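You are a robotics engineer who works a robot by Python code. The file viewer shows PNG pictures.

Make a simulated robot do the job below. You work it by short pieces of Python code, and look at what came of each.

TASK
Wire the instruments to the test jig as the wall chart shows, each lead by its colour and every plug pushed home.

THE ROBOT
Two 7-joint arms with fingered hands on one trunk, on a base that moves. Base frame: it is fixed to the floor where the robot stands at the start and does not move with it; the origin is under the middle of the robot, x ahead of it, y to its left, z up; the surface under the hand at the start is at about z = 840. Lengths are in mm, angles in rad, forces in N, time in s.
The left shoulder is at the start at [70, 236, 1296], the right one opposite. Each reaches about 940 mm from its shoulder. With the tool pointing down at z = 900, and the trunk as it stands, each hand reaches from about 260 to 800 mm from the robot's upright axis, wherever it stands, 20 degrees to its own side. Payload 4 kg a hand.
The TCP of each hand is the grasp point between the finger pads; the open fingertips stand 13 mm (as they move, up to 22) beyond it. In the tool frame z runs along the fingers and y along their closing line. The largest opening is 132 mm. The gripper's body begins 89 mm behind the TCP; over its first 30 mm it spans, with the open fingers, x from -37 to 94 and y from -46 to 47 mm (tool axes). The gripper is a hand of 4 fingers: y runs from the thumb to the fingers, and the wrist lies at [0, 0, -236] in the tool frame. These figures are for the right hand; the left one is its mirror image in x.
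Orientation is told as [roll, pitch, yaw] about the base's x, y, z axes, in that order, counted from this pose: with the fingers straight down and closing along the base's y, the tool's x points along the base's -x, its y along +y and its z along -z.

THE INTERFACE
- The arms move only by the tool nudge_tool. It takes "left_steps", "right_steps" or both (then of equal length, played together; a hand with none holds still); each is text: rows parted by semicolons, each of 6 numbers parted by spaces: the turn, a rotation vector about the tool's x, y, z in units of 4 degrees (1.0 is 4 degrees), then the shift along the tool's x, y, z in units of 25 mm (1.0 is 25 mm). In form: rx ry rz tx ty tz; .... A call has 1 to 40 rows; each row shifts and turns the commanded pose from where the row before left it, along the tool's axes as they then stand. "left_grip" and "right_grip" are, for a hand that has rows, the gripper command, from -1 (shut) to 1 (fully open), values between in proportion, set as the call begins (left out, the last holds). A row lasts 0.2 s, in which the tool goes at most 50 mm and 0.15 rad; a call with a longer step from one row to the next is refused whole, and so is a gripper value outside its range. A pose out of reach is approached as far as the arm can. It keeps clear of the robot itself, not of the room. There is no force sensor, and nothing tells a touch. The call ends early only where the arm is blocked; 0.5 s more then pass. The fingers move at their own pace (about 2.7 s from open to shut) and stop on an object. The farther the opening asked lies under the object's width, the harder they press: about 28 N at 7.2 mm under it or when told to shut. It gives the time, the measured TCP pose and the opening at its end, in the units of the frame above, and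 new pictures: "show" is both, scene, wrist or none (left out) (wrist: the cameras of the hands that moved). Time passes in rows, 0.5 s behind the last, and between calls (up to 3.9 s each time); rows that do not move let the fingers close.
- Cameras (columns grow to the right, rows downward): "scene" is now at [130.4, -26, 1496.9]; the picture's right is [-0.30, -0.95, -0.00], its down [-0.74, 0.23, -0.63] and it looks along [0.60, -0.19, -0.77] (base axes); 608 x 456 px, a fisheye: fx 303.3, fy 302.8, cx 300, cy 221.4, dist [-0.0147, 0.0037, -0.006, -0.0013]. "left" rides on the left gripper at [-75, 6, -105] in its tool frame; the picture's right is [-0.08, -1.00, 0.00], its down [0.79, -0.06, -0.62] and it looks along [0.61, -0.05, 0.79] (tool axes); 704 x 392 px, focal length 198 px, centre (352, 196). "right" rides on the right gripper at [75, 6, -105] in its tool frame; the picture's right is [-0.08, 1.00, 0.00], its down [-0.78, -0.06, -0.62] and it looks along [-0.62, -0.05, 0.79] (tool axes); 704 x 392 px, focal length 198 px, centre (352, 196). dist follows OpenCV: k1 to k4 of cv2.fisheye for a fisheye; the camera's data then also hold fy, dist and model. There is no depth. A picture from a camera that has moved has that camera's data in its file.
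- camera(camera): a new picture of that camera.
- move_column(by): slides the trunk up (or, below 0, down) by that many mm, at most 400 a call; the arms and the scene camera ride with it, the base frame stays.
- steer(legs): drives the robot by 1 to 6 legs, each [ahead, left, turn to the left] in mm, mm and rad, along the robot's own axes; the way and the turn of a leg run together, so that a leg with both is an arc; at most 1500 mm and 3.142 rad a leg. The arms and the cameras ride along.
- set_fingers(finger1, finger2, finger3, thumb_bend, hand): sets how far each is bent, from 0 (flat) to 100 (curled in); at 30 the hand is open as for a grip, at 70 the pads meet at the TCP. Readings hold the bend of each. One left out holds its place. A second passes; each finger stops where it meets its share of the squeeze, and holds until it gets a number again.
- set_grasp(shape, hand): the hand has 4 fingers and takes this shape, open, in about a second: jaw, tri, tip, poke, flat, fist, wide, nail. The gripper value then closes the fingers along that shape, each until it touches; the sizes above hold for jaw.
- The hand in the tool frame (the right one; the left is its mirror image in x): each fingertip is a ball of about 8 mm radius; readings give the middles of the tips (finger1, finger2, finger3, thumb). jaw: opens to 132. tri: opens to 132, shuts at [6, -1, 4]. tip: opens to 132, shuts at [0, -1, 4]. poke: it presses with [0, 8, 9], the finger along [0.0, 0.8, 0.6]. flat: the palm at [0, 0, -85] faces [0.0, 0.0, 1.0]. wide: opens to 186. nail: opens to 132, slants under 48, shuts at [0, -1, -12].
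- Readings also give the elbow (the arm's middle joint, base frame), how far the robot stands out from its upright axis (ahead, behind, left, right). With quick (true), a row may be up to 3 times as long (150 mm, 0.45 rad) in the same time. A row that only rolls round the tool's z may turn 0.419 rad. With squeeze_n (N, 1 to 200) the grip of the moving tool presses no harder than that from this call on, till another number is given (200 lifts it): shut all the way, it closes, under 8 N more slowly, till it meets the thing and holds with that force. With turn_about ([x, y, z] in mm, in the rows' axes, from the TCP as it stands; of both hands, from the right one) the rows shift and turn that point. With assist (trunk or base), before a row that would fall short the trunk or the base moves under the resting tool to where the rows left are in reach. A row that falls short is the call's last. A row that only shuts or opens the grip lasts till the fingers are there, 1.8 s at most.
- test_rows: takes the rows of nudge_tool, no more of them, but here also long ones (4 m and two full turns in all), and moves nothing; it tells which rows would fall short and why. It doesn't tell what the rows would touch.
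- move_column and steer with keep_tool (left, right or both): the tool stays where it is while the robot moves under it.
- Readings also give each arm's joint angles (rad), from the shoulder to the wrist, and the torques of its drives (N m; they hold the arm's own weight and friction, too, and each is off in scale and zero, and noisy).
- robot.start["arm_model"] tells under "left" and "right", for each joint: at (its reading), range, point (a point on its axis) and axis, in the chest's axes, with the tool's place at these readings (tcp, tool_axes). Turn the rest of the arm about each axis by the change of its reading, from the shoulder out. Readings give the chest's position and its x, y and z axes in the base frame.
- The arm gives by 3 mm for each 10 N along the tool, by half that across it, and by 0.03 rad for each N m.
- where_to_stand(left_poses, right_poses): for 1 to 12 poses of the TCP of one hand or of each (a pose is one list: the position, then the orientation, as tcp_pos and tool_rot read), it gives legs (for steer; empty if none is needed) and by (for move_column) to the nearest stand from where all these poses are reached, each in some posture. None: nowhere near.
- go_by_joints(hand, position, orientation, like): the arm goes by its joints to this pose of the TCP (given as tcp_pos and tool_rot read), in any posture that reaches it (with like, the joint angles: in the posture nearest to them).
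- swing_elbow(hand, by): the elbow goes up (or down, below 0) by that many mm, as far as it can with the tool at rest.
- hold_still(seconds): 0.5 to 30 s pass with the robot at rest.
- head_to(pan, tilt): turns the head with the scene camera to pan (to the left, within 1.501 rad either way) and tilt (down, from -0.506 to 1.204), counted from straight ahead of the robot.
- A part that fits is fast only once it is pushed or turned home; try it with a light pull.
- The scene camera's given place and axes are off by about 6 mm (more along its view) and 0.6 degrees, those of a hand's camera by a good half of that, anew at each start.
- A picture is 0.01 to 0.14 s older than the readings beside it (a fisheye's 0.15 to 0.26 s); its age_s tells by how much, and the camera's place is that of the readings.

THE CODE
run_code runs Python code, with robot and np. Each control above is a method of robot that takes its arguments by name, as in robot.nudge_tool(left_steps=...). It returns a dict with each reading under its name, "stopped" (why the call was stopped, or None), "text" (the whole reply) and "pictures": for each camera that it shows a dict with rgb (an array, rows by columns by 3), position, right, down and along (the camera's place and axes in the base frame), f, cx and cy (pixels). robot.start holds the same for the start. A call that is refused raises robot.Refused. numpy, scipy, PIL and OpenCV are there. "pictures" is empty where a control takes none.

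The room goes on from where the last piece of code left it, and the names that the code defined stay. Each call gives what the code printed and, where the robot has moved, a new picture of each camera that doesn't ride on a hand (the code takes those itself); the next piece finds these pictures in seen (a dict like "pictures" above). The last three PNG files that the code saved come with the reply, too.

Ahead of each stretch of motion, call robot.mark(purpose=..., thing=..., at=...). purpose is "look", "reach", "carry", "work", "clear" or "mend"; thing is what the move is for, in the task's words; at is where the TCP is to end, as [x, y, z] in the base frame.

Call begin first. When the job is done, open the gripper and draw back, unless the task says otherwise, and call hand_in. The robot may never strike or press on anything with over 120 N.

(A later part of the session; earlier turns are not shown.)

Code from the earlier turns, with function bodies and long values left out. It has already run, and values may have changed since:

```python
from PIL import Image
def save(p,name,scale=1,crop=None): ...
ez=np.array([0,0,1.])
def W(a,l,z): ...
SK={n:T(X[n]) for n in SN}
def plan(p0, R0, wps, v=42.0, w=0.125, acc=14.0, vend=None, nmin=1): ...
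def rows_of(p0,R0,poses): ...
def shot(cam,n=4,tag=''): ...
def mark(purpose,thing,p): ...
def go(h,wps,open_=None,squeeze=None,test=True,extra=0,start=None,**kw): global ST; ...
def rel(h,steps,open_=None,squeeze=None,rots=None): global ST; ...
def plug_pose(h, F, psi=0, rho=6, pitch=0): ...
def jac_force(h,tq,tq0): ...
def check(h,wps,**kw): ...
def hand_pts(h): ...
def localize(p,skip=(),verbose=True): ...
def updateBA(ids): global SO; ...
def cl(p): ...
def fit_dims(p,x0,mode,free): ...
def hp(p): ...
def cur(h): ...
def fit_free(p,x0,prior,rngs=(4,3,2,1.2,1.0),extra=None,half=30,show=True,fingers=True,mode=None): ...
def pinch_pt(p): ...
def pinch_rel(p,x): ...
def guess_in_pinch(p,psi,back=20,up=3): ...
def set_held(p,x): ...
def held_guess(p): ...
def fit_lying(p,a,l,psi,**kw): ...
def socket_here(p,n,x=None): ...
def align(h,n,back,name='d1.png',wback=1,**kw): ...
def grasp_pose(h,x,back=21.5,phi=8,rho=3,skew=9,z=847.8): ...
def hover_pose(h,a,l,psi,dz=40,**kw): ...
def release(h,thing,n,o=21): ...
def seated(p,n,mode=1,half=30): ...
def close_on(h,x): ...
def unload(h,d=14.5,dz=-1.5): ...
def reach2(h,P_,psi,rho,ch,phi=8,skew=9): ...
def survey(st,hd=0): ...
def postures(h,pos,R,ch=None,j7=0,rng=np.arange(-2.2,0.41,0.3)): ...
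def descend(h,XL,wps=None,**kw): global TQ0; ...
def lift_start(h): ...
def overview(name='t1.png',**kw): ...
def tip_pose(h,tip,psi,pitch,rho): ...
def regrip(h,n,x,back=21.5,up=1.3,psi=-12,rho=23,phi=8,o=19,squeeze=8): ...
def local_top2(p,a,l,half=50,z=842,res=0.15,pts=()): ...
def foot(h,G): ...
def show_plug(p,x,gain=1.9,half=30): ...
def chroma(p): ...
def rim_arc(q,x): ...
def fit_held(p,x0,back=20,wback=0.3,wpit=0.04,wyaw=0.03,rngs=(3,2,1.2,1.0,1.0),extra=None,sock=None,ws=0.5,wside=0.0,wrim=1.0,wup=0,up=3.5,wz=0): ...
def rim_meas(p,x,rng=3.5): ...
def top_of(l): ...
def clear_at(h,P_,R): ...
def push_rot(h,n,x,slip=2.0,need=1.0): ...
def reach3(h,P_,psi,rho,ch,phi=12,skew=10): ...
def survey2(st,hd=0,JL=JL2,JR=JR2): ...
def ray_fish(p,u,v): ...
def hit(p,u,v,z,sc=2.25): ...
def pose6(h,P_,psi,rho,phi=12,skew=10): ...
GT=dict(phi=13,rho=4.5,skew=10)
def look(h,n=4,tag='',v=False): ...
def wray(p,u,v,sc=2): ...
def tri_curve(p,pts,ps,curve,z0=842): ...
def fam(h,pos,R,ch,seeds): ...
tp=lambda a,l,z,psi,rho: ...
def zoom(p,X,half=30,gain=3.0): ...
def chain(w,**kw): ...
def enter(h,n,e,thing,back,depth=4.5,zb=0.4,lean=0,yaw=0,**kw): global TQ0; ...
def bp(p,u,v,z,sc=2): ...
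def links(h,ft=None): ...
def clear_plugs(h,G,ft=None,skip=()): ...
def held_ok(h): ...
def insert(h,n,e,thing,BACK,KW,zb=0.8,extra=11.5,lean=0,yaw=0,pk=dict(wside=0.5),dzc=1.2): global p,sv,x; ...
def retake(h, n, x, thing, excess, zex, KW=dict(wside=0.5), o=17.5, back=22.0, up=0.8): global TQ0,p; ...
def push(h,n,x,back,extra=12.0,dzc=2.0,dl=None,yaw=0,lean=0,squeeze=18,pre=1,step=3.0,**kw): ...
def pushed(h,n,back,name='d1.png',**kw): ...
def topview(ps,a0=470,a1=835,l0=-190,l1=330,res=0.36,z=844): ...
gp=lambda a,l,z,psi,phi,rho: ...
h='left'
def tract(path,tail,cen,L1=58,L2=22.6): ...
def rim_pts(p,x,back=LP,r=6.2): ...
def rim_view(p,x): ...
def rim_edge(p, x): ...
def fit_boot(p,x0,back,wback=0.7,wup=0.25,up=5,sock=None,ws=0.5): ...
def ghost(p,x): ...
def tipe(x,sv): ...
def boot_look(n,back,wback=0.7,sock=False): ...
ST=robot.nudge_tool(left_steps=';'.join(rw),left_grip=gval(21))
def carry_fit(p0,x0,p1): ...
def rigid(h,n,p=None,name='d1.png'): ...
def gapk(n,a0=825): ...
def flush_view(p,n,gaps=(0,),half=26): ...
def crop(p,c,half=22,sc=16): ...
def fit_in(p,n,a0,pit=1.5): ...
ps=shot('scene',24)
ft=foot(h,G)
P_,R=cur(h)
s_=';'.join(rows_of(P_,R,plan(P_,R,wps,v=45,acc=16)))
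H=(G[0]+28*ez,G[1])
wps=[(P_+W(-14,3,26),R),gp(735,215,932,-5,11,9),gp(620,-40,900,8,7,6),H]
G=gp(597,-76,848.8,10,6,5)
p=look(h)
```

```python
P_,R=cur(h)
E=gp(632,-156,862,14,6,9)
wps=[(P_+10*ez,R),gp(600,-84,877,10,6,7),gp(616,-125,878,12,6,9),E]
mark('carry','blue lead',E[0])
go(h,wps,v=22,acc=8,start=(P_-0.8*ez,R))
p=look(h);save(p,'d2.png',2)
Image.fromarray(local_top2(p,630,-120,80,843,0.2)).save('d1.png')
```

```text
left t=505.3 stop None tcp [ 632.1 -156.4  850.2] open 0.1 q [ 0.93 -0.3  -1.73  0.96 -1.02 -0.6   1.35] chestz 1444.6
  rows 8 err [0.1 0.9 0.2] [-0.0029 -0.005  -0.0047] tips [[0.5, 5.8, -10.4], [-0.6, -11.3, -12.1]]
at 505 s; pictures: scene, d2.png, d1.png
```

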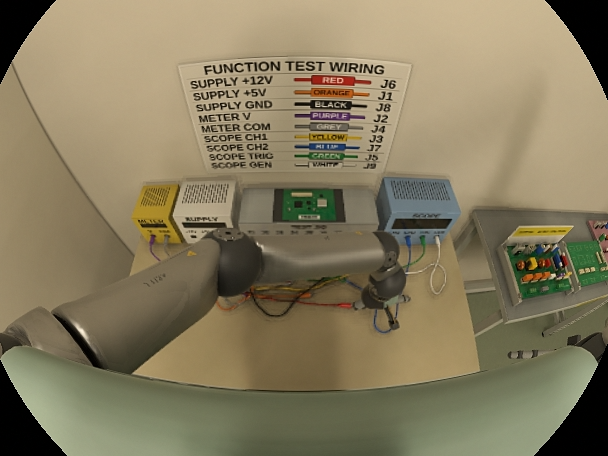

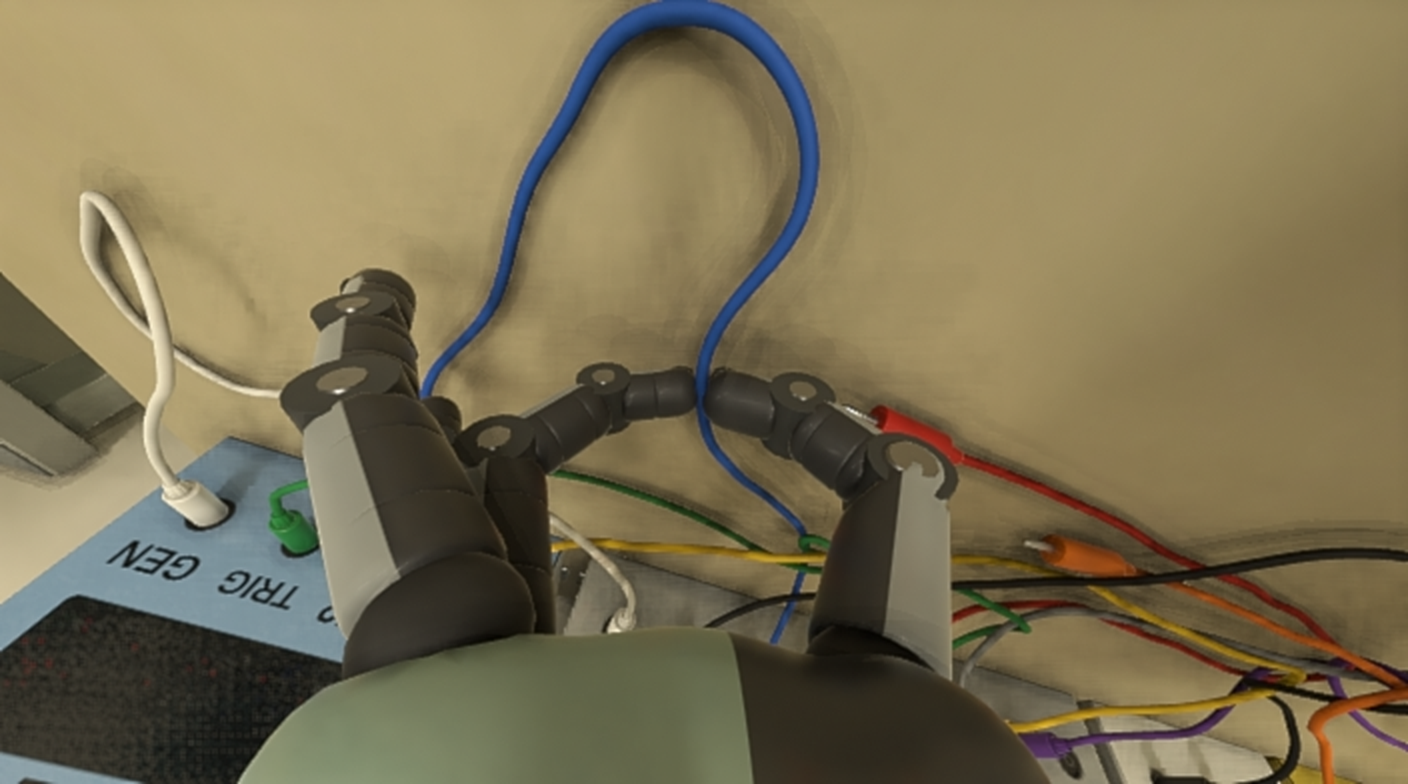

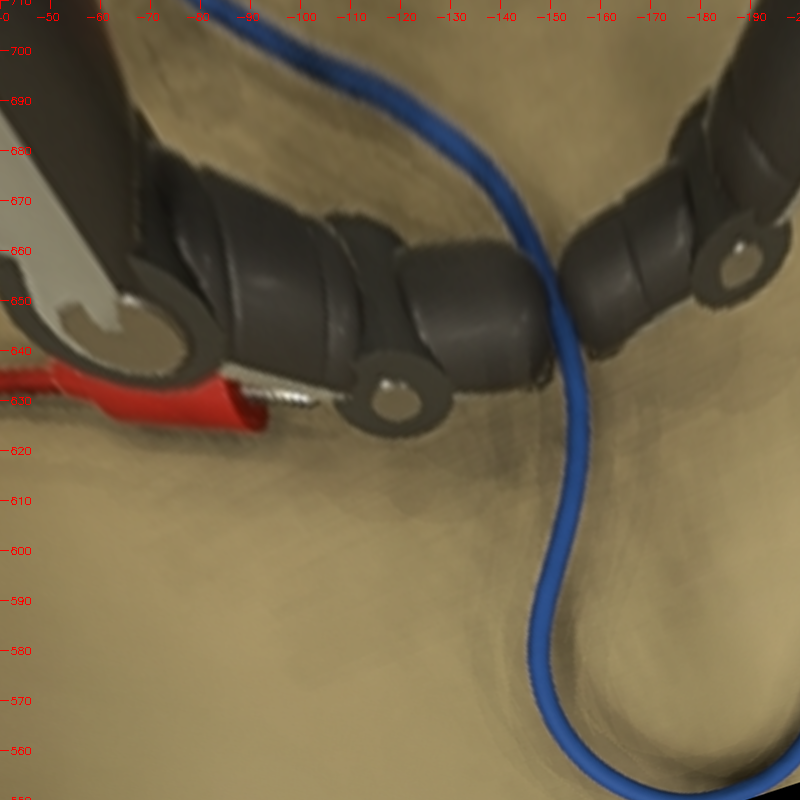

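```python
E2=gp(634,-167,851.5,14,6,7)
go(h,[E2],v=12,acc=7)
mark('clear','blue lead',E2[0]+30*ez)
rel(h,[(0,0,0)]*2,open_=21.5)
p=look(h);save(p,'d2.png',2)
```

```text
left hand would fall short: row 2, 3 (row 2: the arm would meet the robot's body; short by 8.0 mm and 0.017 rad; the last pose is in reach with the trunk moved by -100.0 mm; with assist the robot looks for a place from which the rows are in reach)
left fingertips at the last pose, as now bent (base frame): [[502.0, -468.0, 852.0], [533.0, -385.0, 851.0], [547.0, -472.0, 856.0], [535.0, -367.0, 851.0]]
Traceback (most recent call last):
  File "code308", line 2, in <module>
    go(h,[E2],v=12,acc=7)
    ~~^^^^^^^^^^^^^^^^^^^
  File "code26", line 15, in go
    if not t['text'].startswith('every row'): print(t['text']);raise RuntimeError('short')
                                                               ^^^^^^^^^^^^^^^^^^^^^^^^^^^
RuntimeError: short
at 505 s; pictures: scene
```

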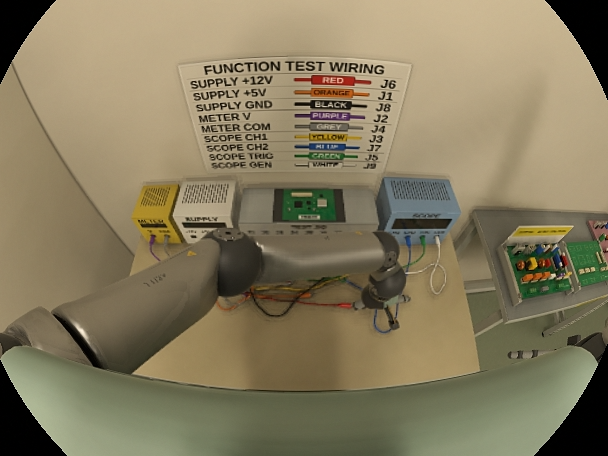

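```python
P_,R=cur(h)
for cand in[(614,-154,851.5,14,6,7),(612,-150,851.5,14,6,7),(608,-146,852,14,6,8)]:
    E2=gp(*cand);tx=robot.test_rows(left_steps=';'.join(rows_of(P_,R,plan(P_,R,[E2],v=12,acc=7))))['text'];print(cand,tx[:110])
    if tx.startswith('every'):break
go(h,[E2],v=12,acc=7)
mark('clear','blue lead',E2[0]+30*ez)
rel(h,[(0,0,0)]*2,open_=21.5)
p=look(h);save(p,'d2.png',2)
```

```text
(614, -154, 851.5, 14, 6, 7) left hand would fall short: row 2, 3 (row 2: the arm would meet the robot's body; short by 10.0 mm and 0.017 r
(612, -150, 851.5, 14, 6, 7) left hand would fall short: row 3, 4 (row 3: the arm would meet the robot's body; short by 8.0 mm and 0.017 ra
(608, -146, 852, 14, 6, 8) every row is in reach
left fingertips at the last pose, as now bent (base frame): [[485.0, -439.0, 854.0], [51
left t=506.6 stop None tcp [ 609.2 -147.7  839.9] open 0.1 q [ 0.9  -0.3  -1.75  0.99 -1.04 -0.63  1.41] chestz 1444.1
  rows 4 err [ 1.7 -0.8 -0.3] [0.0091 0.0033 0.0018] tips [[0.5, 5.8, -10.4], [-0.6, -11.3, -12.1]]
left t=507.9 stop None tcp [ 608.7 -146.9  840.9] open 21.5 q [ 0.9  -0.3  -1.75  0.99 -1.04 -0.63  1.41] chestz 1444.1
  asked [0. 0. 0.] moved [-2.   1.3  0.4] turned [-0.17  0.02  0.11] tips [[0.3, 18.8, -11.0], [0.3, -20.6, -11.9]] tq [13.42, -7.86, 7.73, 4.3, 0.51, -0.14, -0.09]
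at 508 s; pictures: scene, d2.png
```

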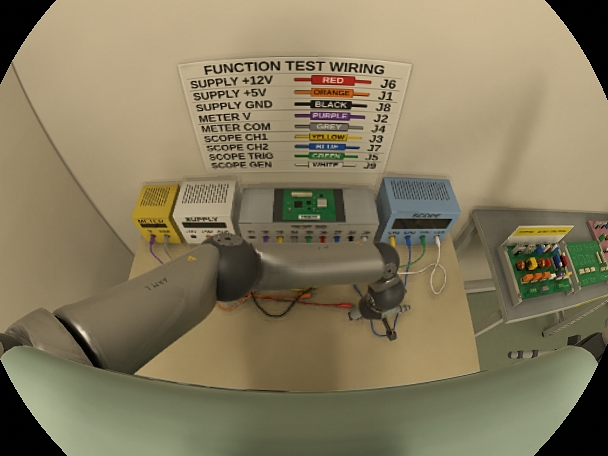

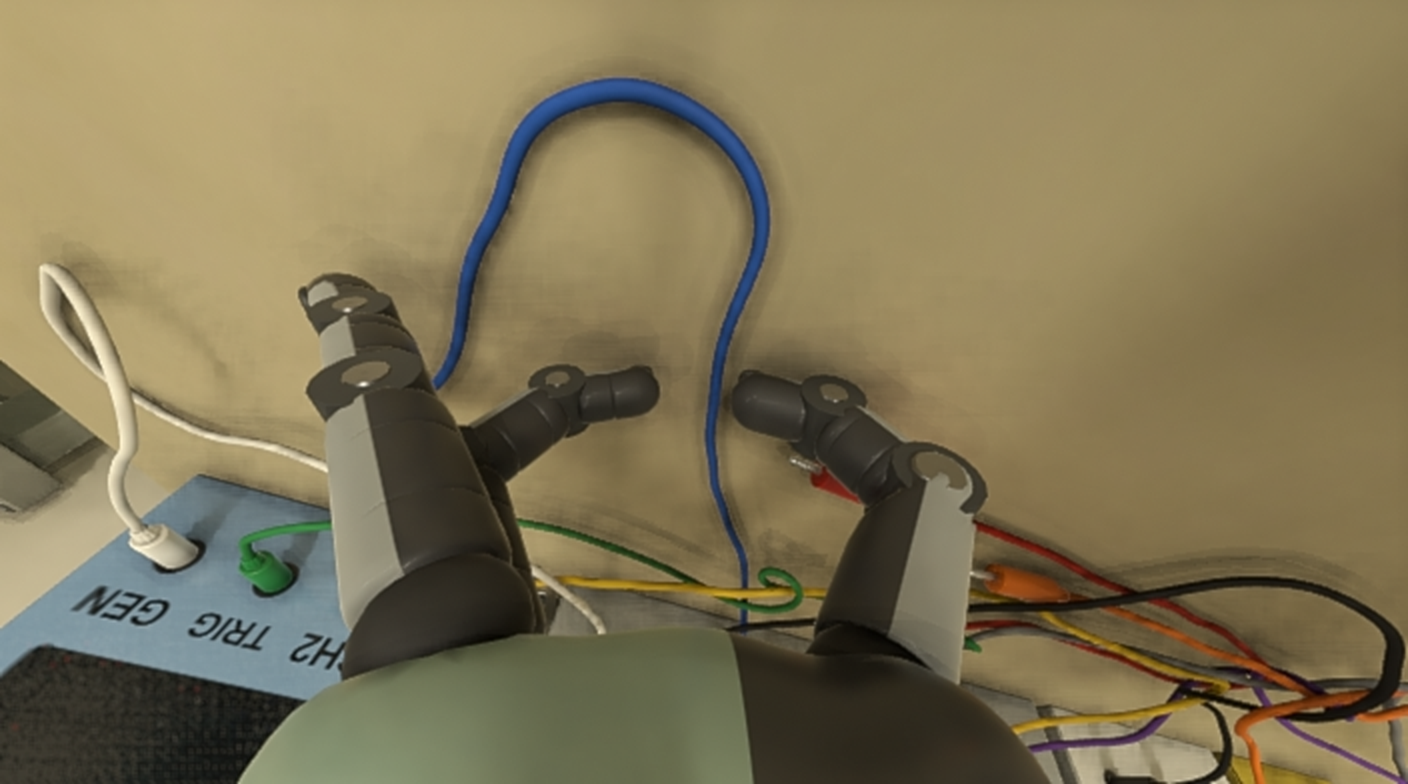

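```python
P_,R=cur(h)
H=hover_pose(h,630,-78,-94,dz=28,**GT)
wps=[(P_+W(0,2,14),R),gp(618,-110,884,-35,9,6),H];check(h,wps)
mark('reach','red plug',H[0]-28*ez)
go(h,wps,v=45,acc=16)
p=look(h);save(p,'d2.png',2)
XL,t=fit_lying(p,630,-77,-94);Image.fromarray(t).save('d1.png')
```

```text
clearance panel 117.5 (19, 14) of 20 bench 9.3
left t=512.0 stop None tcp [628.  -70.4 864.1] open 21.6 q [ 1.3  -0.14 -2.18  1.27 -0.76  0.05 -0.34] chestz 1445.5
  rows 19 err [-0.5  1.3  0.6] [ 0.0001 -0.0036  0.0055] tips [[0.3, 18.8, -11.0], [0.3, -20.6, -11.9]]
plug [627.84, -90.94, 846.2, -94.84, -0.0] tip [ 626.7 -104.9  846.2] res 0.06 med 0.03 n 54
at 512 s; pictures: scene, d2.png, d1.png
```

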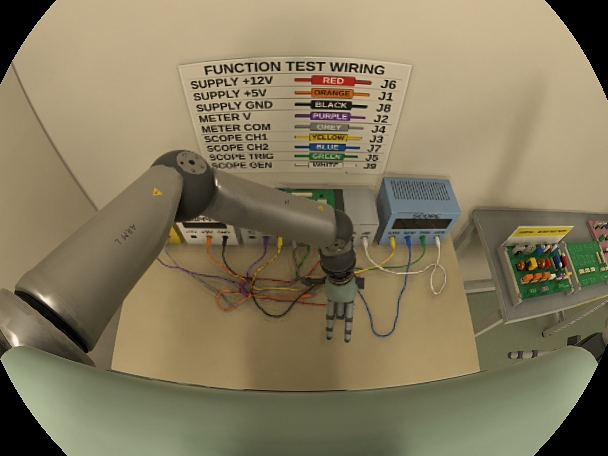

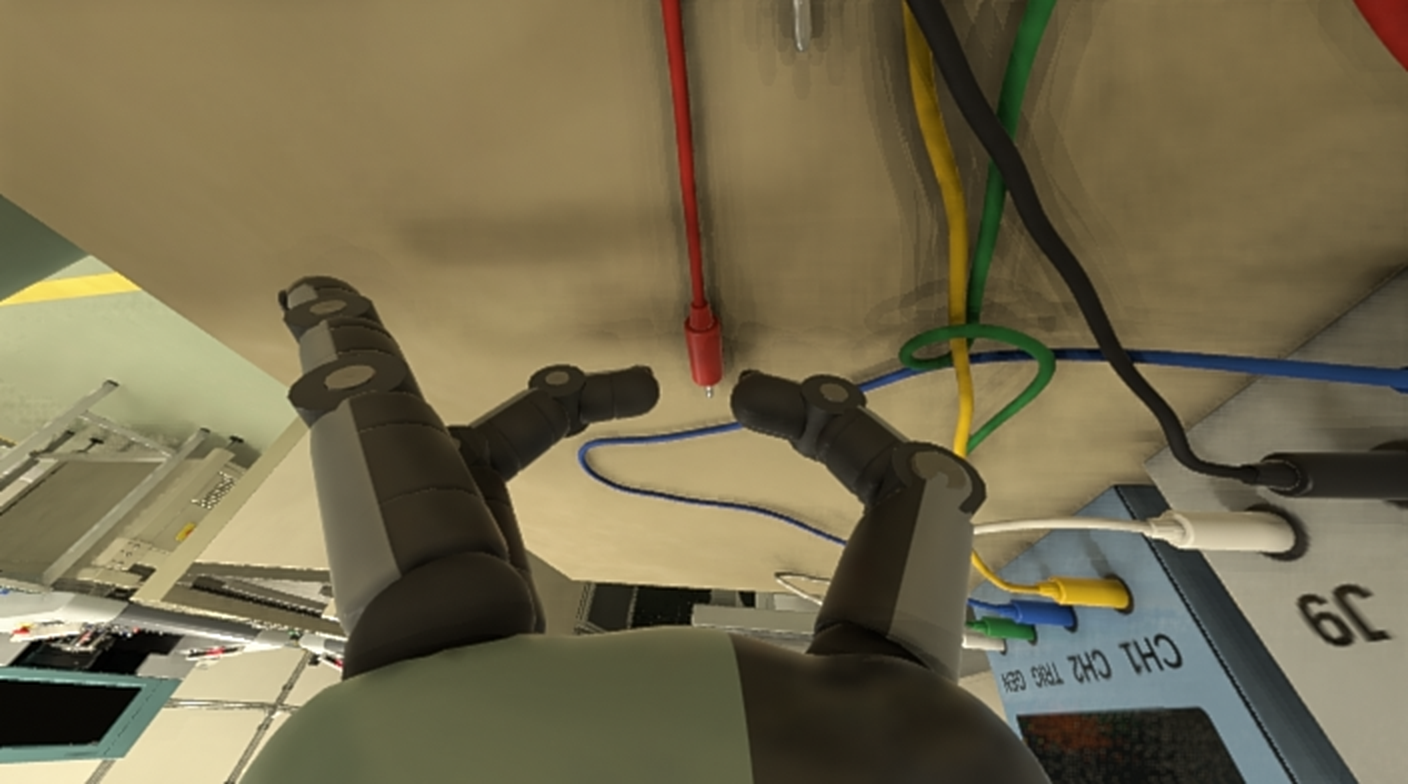

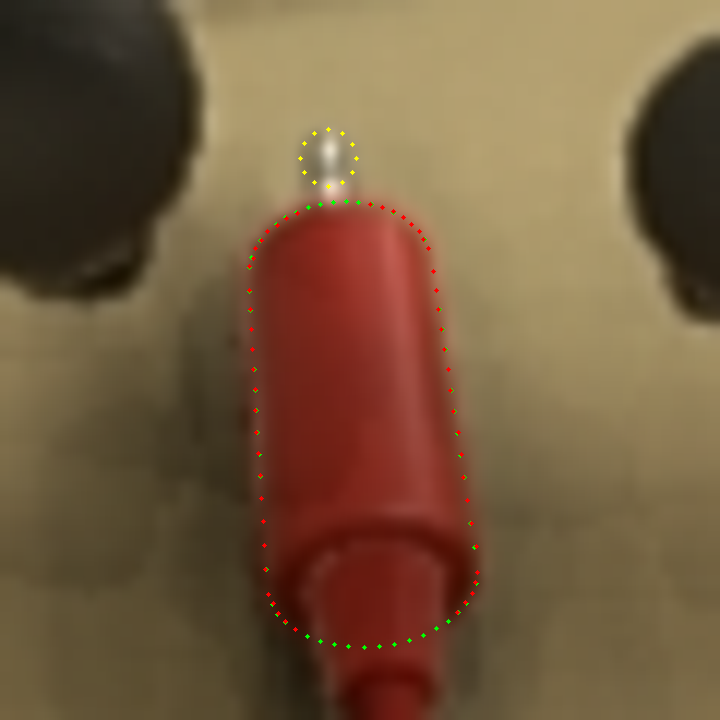

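```python
p,x,t2=descend(h,XL,back=22.5,phi=13,rho=4,skew=10)
pr=pinch_rel(p,x)
if 20<pr[0]<23.5 and abs(pr[1])<2.5:
    p,x,t,BACK=close_on(h,x);print(held_ok(h))
Image.fromarray(np.hstack([t2,t])).save('d1.png')
```

```text
clearance panel 118.4 (0, 14) of 3 bench -3.7
left t=513.1 stop None tcp [628.3 -71.4 838.8] open 22.5 q [ 1.23 -0.16 -2.2   1.17 -0.74  0.05 -0.43] chestz 1447.7
  rows 4 err [-0.4 -1.7  0.7] [-0.0037 -0.0009 -0.0056] tips [[0.3, 18.8, -11.0], [-0.1, -19.7, -14.8]]
  force [-2.1 -1.7 -6.9]
loc none
plug [627.56, -89.86, 846.2, -94.85, -0.0] tip [ 626.4 -103.8  846.2] res 0.13 med 0.05 n 54
  pinch [20.2  0.5  3.7]
left t=515.1 stop None tcp [626.7 -70.9 839. ] open 8.4 q [ 1.23 -0.17 -2.2   1.16 -0.75  0.06 -0.43] chestz 1447.5
  asked [0. 0. 0.] moved [-2.  -0.2  1.5] turned [ 0.29  0.71 -0.05] tips [[0.0, 9.9, -10.7], [-0.5, -15.3, -13.0]] tq [14.53, -2.73, 6.68, 0.13, 0.64, -0.54, -0.21]
plug [626.49, -91.63, 846.2, -98.63, 0.87] tip [ 624.4 -105.5  846.4] res 0.08 med 0.04 n 33
  pinch [21.   0.7  4.2] [[0.0, 9.9, -10.7], [-0.5, -15.3, -13.0]] [8.0, 74.0, 15.0, 55.0]
True
at 515 s; pictures: scene, d1.png
```

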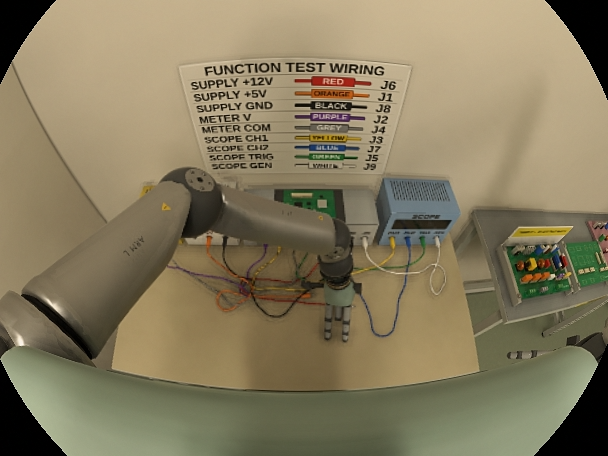

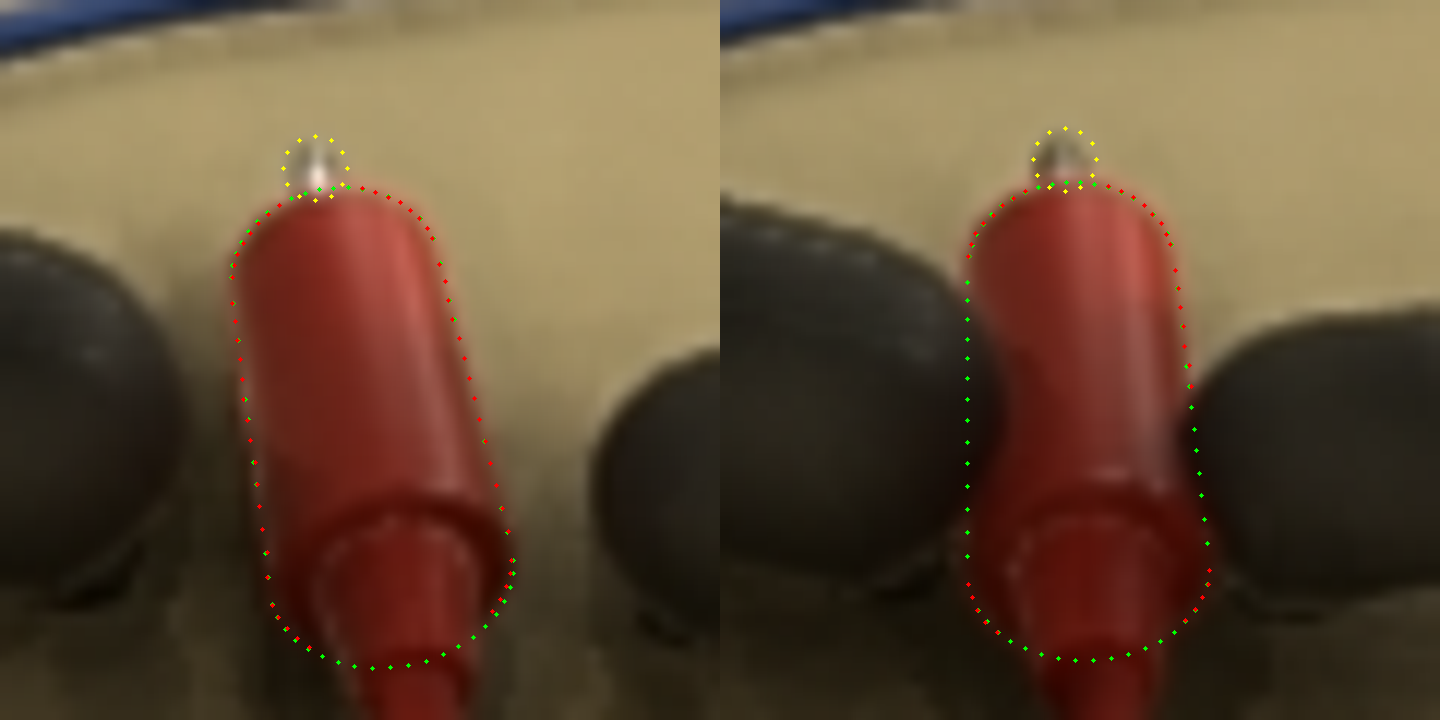

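```python
P_,R=cur(h);s=SK['P12']
wps=[(P_+W(0,-1,8),R),
     plug_pose(h,(630,-108,868),psi=-97,rho=7,pitch=3),
     plug_pose(h,(668,-122,886),psi=-86,rho=8,pitch=4),
     plug_pose(h,(722,-96,910),psi=-70,rho=9,pitch=5),
     plug_pose(h,(752,30,924),psi=-50,rho=10,pitch=5),
     plug_pose(h,(766,170,926),psi=-22,rho=10,pitch=5),
     plug_pose(h,(774,265,922),psi=5,rho=11,pitch=5)]
check(h,wps[1:])
ps_=plan(P_,R,wps,v=32,acc=9);print(len(ps_),[(k,c) for k,c in enumerate([clear_plugs(h,q) for q in ps_]) if c and min(z[1] for z in c)<10])
mark('carry','red plug',plug_pose(h,(s[0]-22,s[1],s[2]),psi=-4,rho=14,pitch=3)[0])
go(h,wps,squeeze=7,v=32,acc=8,start=(P_-1.5*ez,R))
p=look(h,v=True);KW=dict(wrim=0,wback=0.3,wside=0.7,wup=0.1,up=5.0,wpit=0.05)
x,t=fit_held(p,held_guess(p),back=BACK,**KW);Image.fromarray(t).save('d1.png');save(p,'d2.png',2);print(held_ok(h))
ps=shot('scene',16);Image.fromarray(topview(ps,a0=490,a1=835,l0=-130,l1=400)).save('d3.png')
```

```text
clearance panel 30.5 (8, 14) of 18 bench 7.1
20 []
left t=519.5 stop None tcp [755.8 260.2 912.5] open 6.2 q [ 1.18  0.85 -1.82  1.74 -0.67 -0.42  0.67] chestz 1444.9
  rows 20 err [-0.   1.5 -1.6] [ 0.0017 -0.0093 -0.0014] tips [[-0.5, 10.0, -9.9], [-0.6, -14.7, -13.1]]
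loc none
plug [773.39, 267.02, 921.94, 7.72, 11.96] tip [787.  268.9 924.8] res 0.08 med 0.03 n 33
  pinch back, side, up [20.9  0.7  5.5]
True
at 520 s; pictures: scene, d1.png, d2.png, d3.png
```

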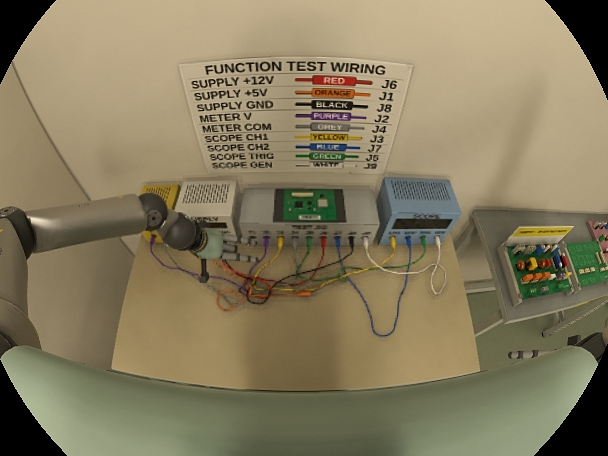

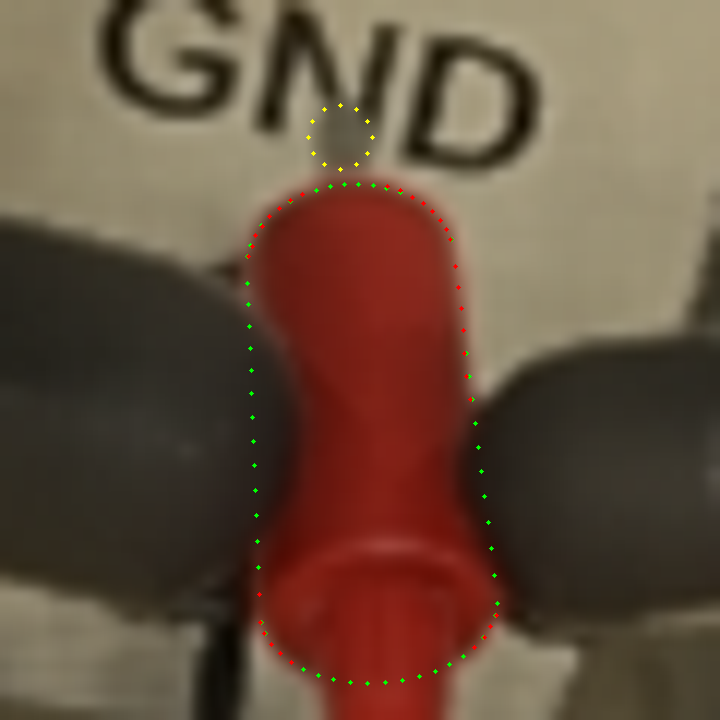

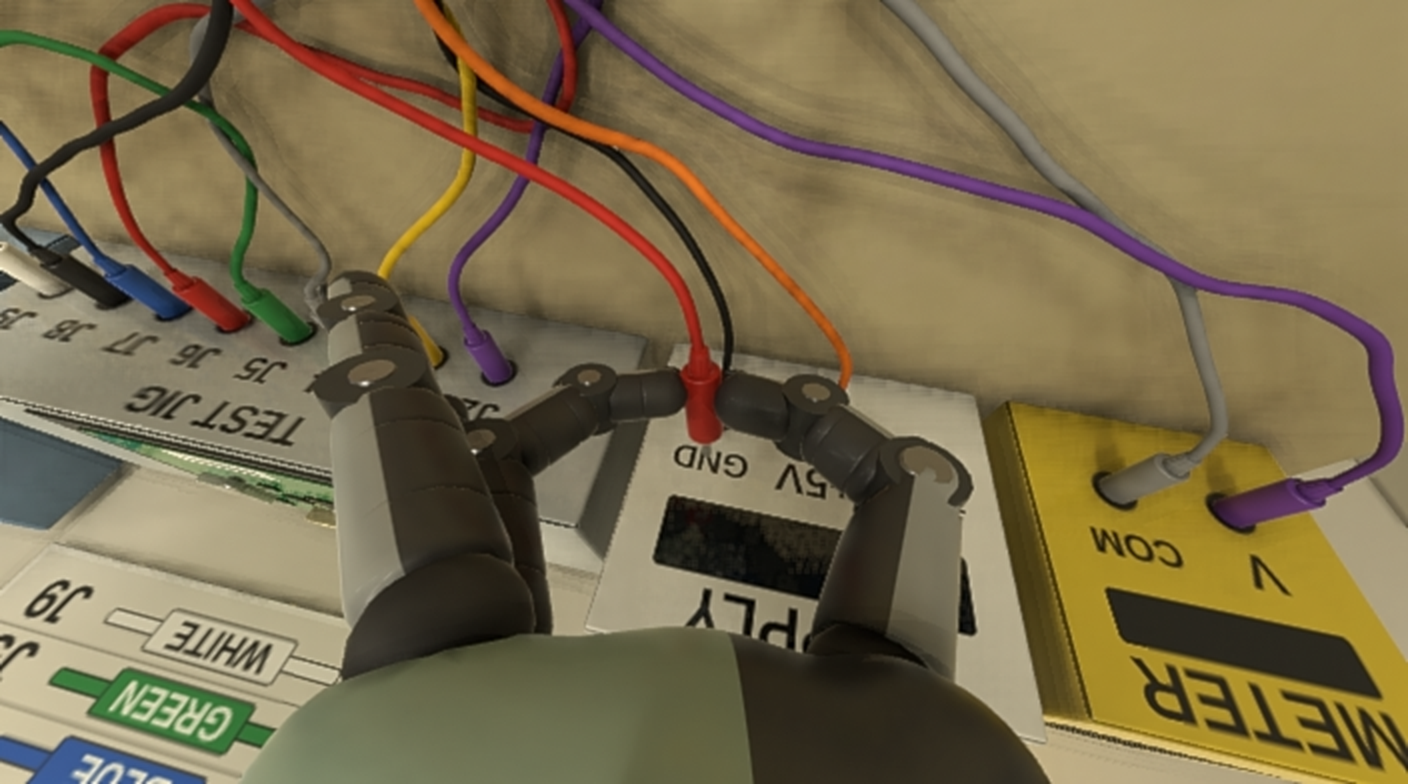

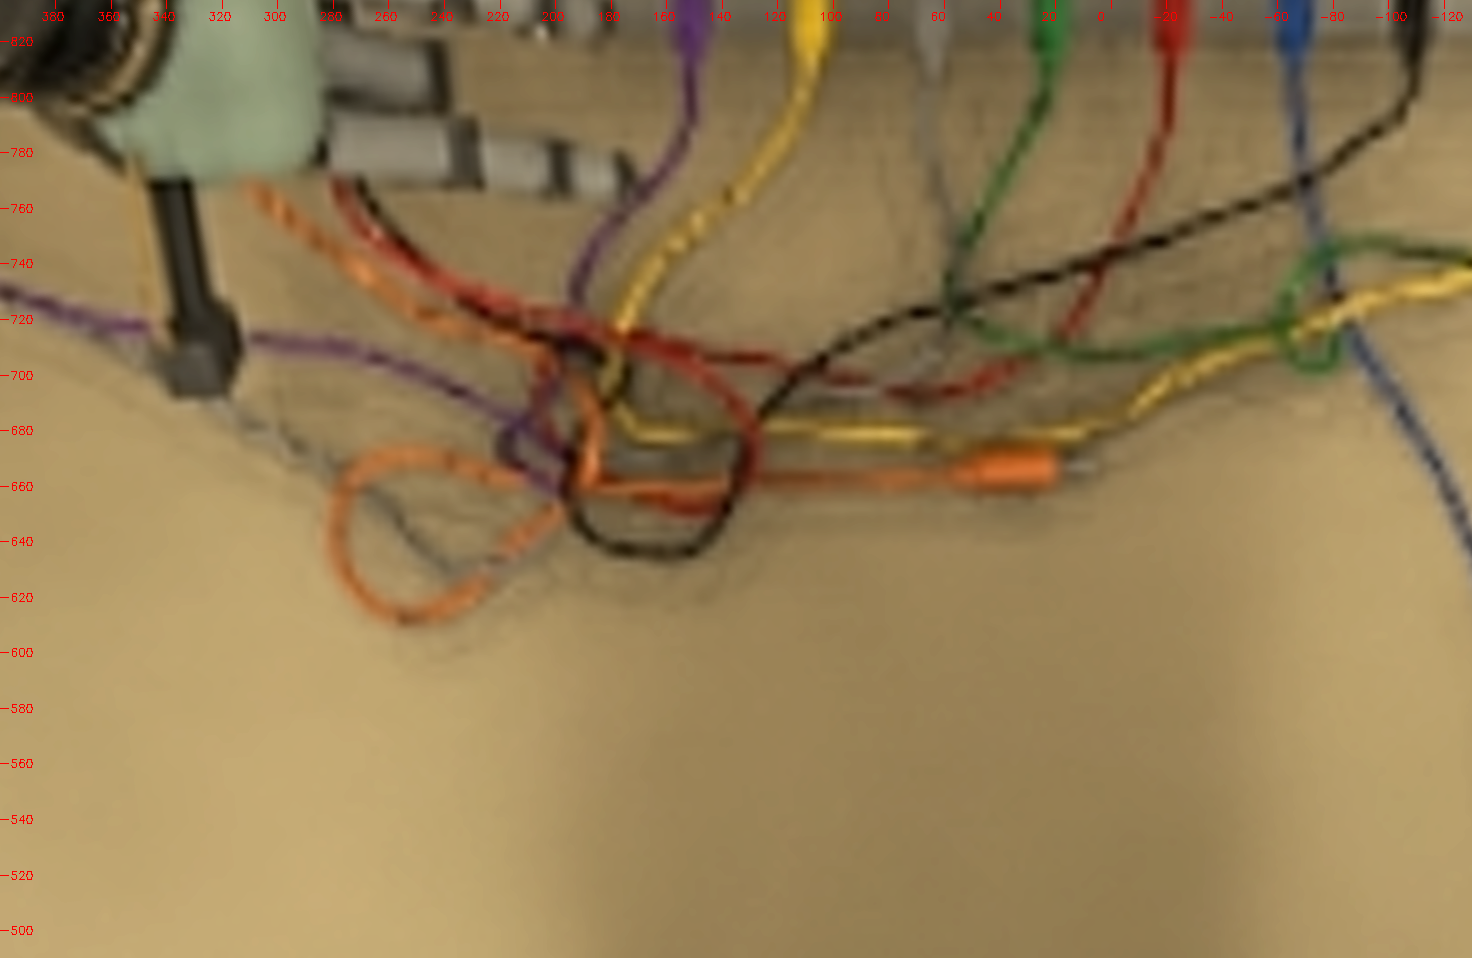

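```python
P_,R=cur(h);TQ0=ST[h+'_joint torques']
wps=[plug_pose(h,(766,320,906),psi=22,rho=13,pitch=3),
     plug_pose(h,(758,385,893),psi=33,rho=14,pitch=2)]
check(h,wps)
ps_=plan(P_,R,wps,v=22,acc=8);print(len(ps_),[(k,c) for k,c in enumerate([clear_plugs(h,q) for q in ps_]) if c and min(z[1] for z in c)<12])
go(h,wps,v=22,acc=8)
p=look(h,v=True)
x,t=fit_held(p,held_guess(p),back=BACK,**KW);Image.fromarray(t).save('d1.png');save(p,'d2.png',2);print(held_ok(h))
ps=shot('scene',16);Image.fromarray(topview(ps,a0=490,a1=835,l0=-130,l1=400)).save('d3.png')
```

```text
clearance panel 15.6 (6, 2) of 7 bench 40.4
8 []
left t=522.2 stop None tcp [745.4 370.1 884.4] open 6.2 q [ 1.07  1.02 -1.78  1.69 -0.59 -0.42  0.94] chestz 1446.1
  rows 8 err [ 0.4 -0.5 -1.6] [ 0.0038  0.002  -0.0016] tips [[-0.5, 10.0, -9.9], [-0.6, -14.7, -13.1]]
loc ['P12', 'J1'] [ 0.06 -0.03  1.47] [-0.001  -0.0016  0.001 ] rms 0.17
plug [759.04, 384.85, 893.71, 35.93, 8.93] tip [770.2 393.  895.9] res 0.11 med 0.04 n 34
  pinch back, side, up [20.9  0.6  5.9]
True
at 522 s; pictures: scene, d1.png, d2.png, d3.png
```

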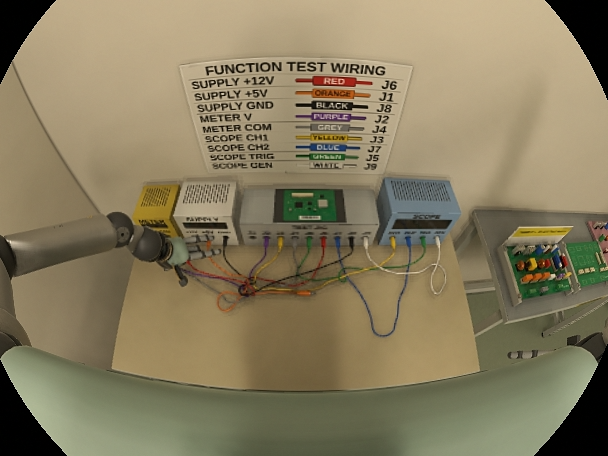

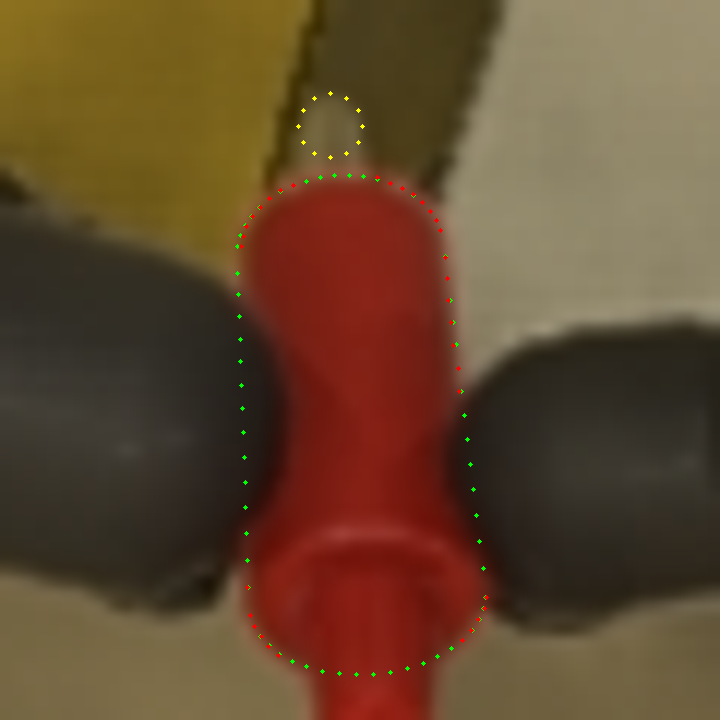

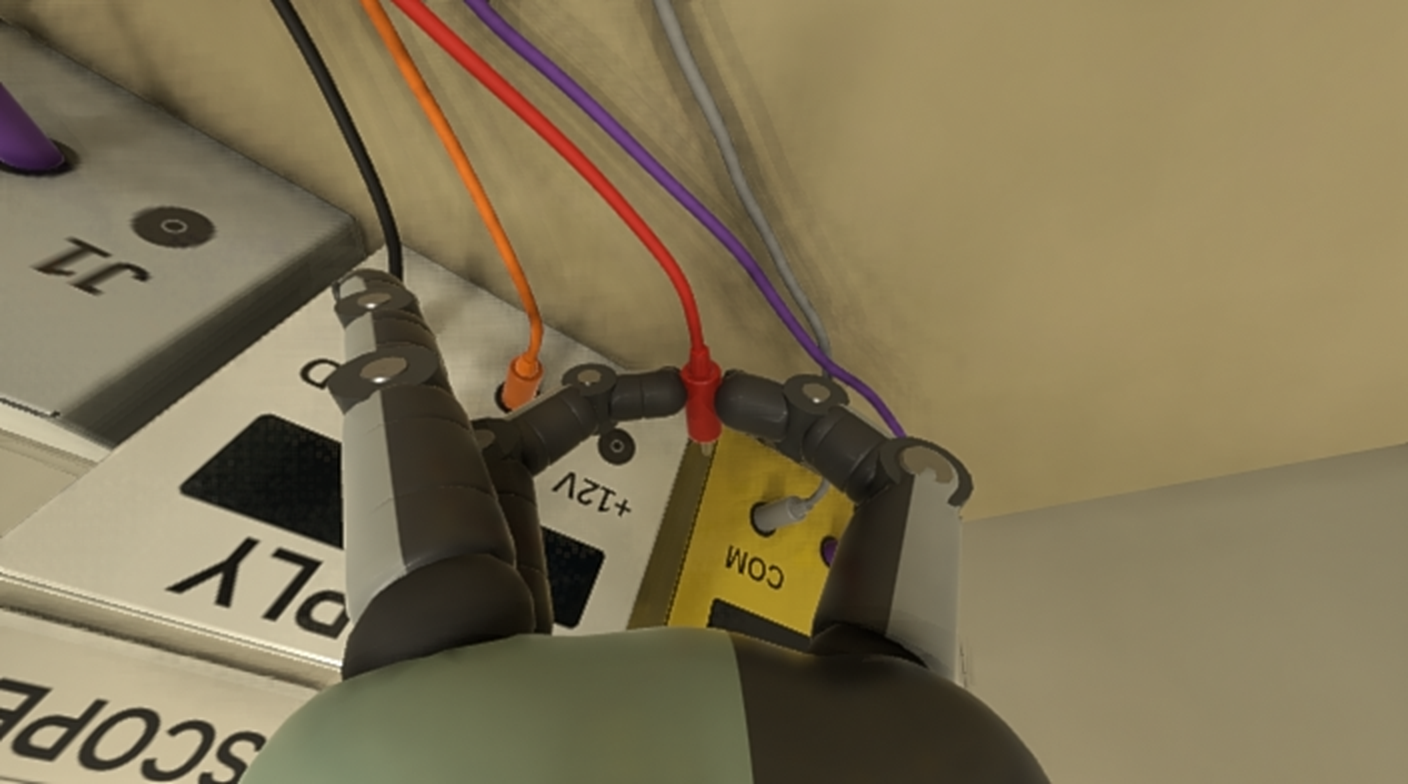

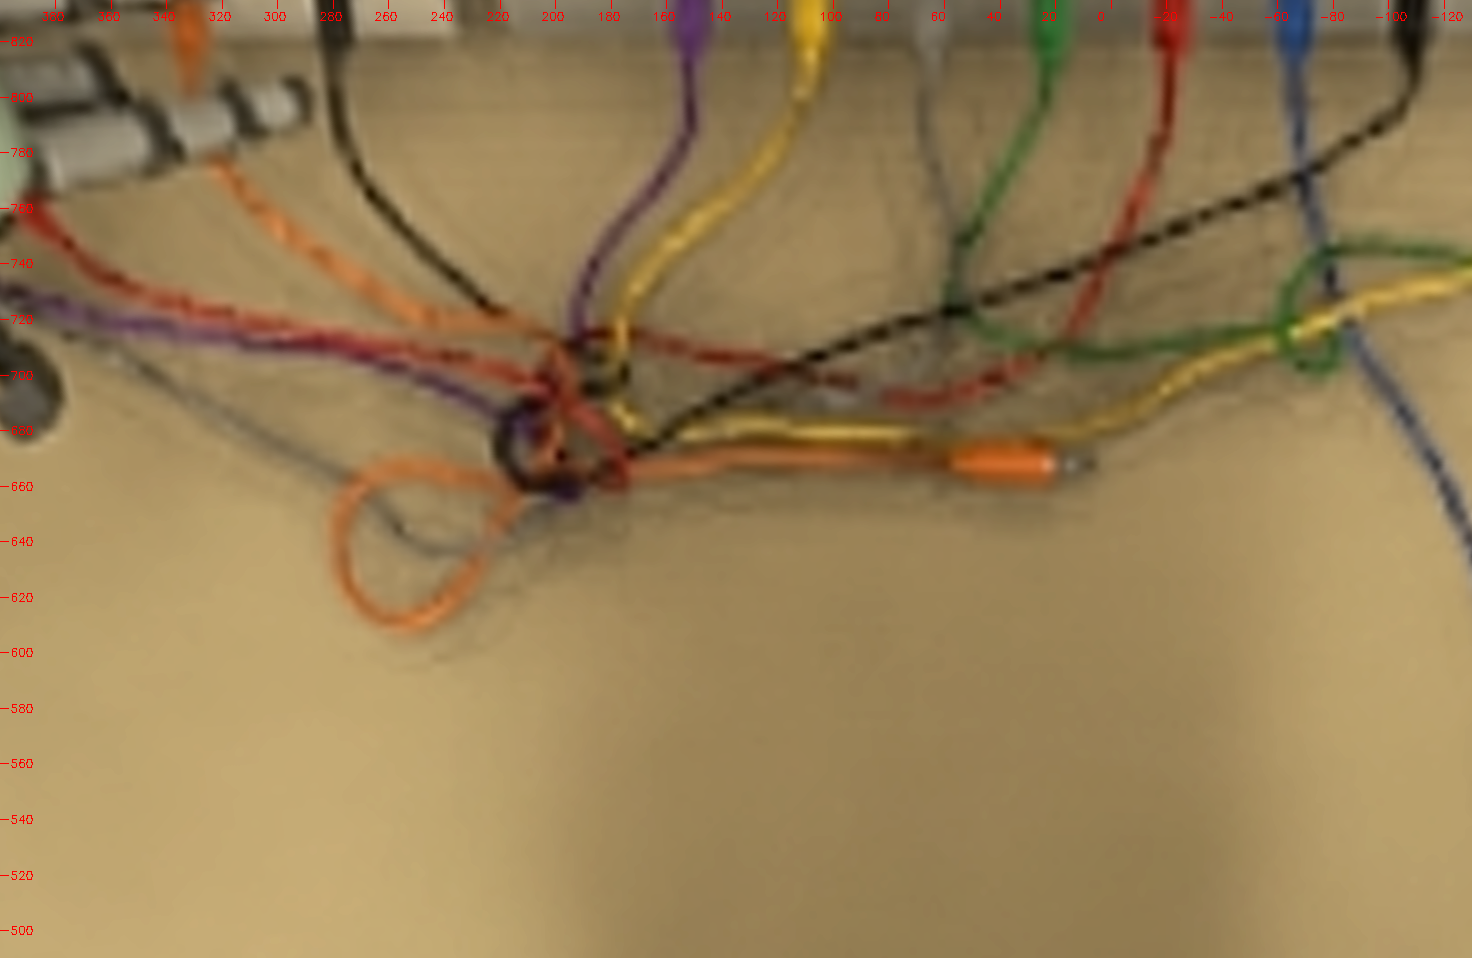

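```python
P_,R=cur(h);set_held(p,x);TQ0=ST[h+'_joint torques']
wps=[(P_+W(7,42,1),R)]
check(h,wps);print(clear_plugs(h,wps[0]))
go(h,wps,v=12,acc=6)
print(jac_force(h,ST[h+'_joint torques'],TQ0)[0])
p=look(h,v=True)
x,t=fit_held(p,held_guess(p),back=BACK,**KW);Image.fromarray(t).save('d1.png');save(p,'d2.png',2);print(held_ok(h))
ps=shot('scene',16);Image.fromarray(topview(ps,a0=490,a1=835,l0=-130,l1=400)).save('d3.png')
```

```text
clearance panel 7.6 (2, 2) of 3 bench 40.7
[('P5', np.float64(16.1), 4)]
left t=523.5 stop None tcp [751.7 412.  886.4] open 6.2 q [ 1.06  1.07 -1.76  1.63 -0.57 -0.33  0.86] chestz 1446.1
  rows 5 err [0.9 0.2 0.3] [-0.0008 -0.0019  0.0006] tips [[-0.5, 10.0, -9.9], [-0.6, -14.7, -13.1]]
[-0.3  1.3  1. ]
loc ['P12'] [-0.63 -0.28 -0.66] [-0.0009  0.0004  0.0005] rms 0.21
plug [766.0, 426.55, 894.13, 35.95, 8.55] tip [777.2 434.7 896.2] res 0.06 med 0.03 n 35
  pinch back, side, up [20.7  0.6  5.9]
True
at 524 s; pictures: scene, d1.png, d2.png, d3.png
```

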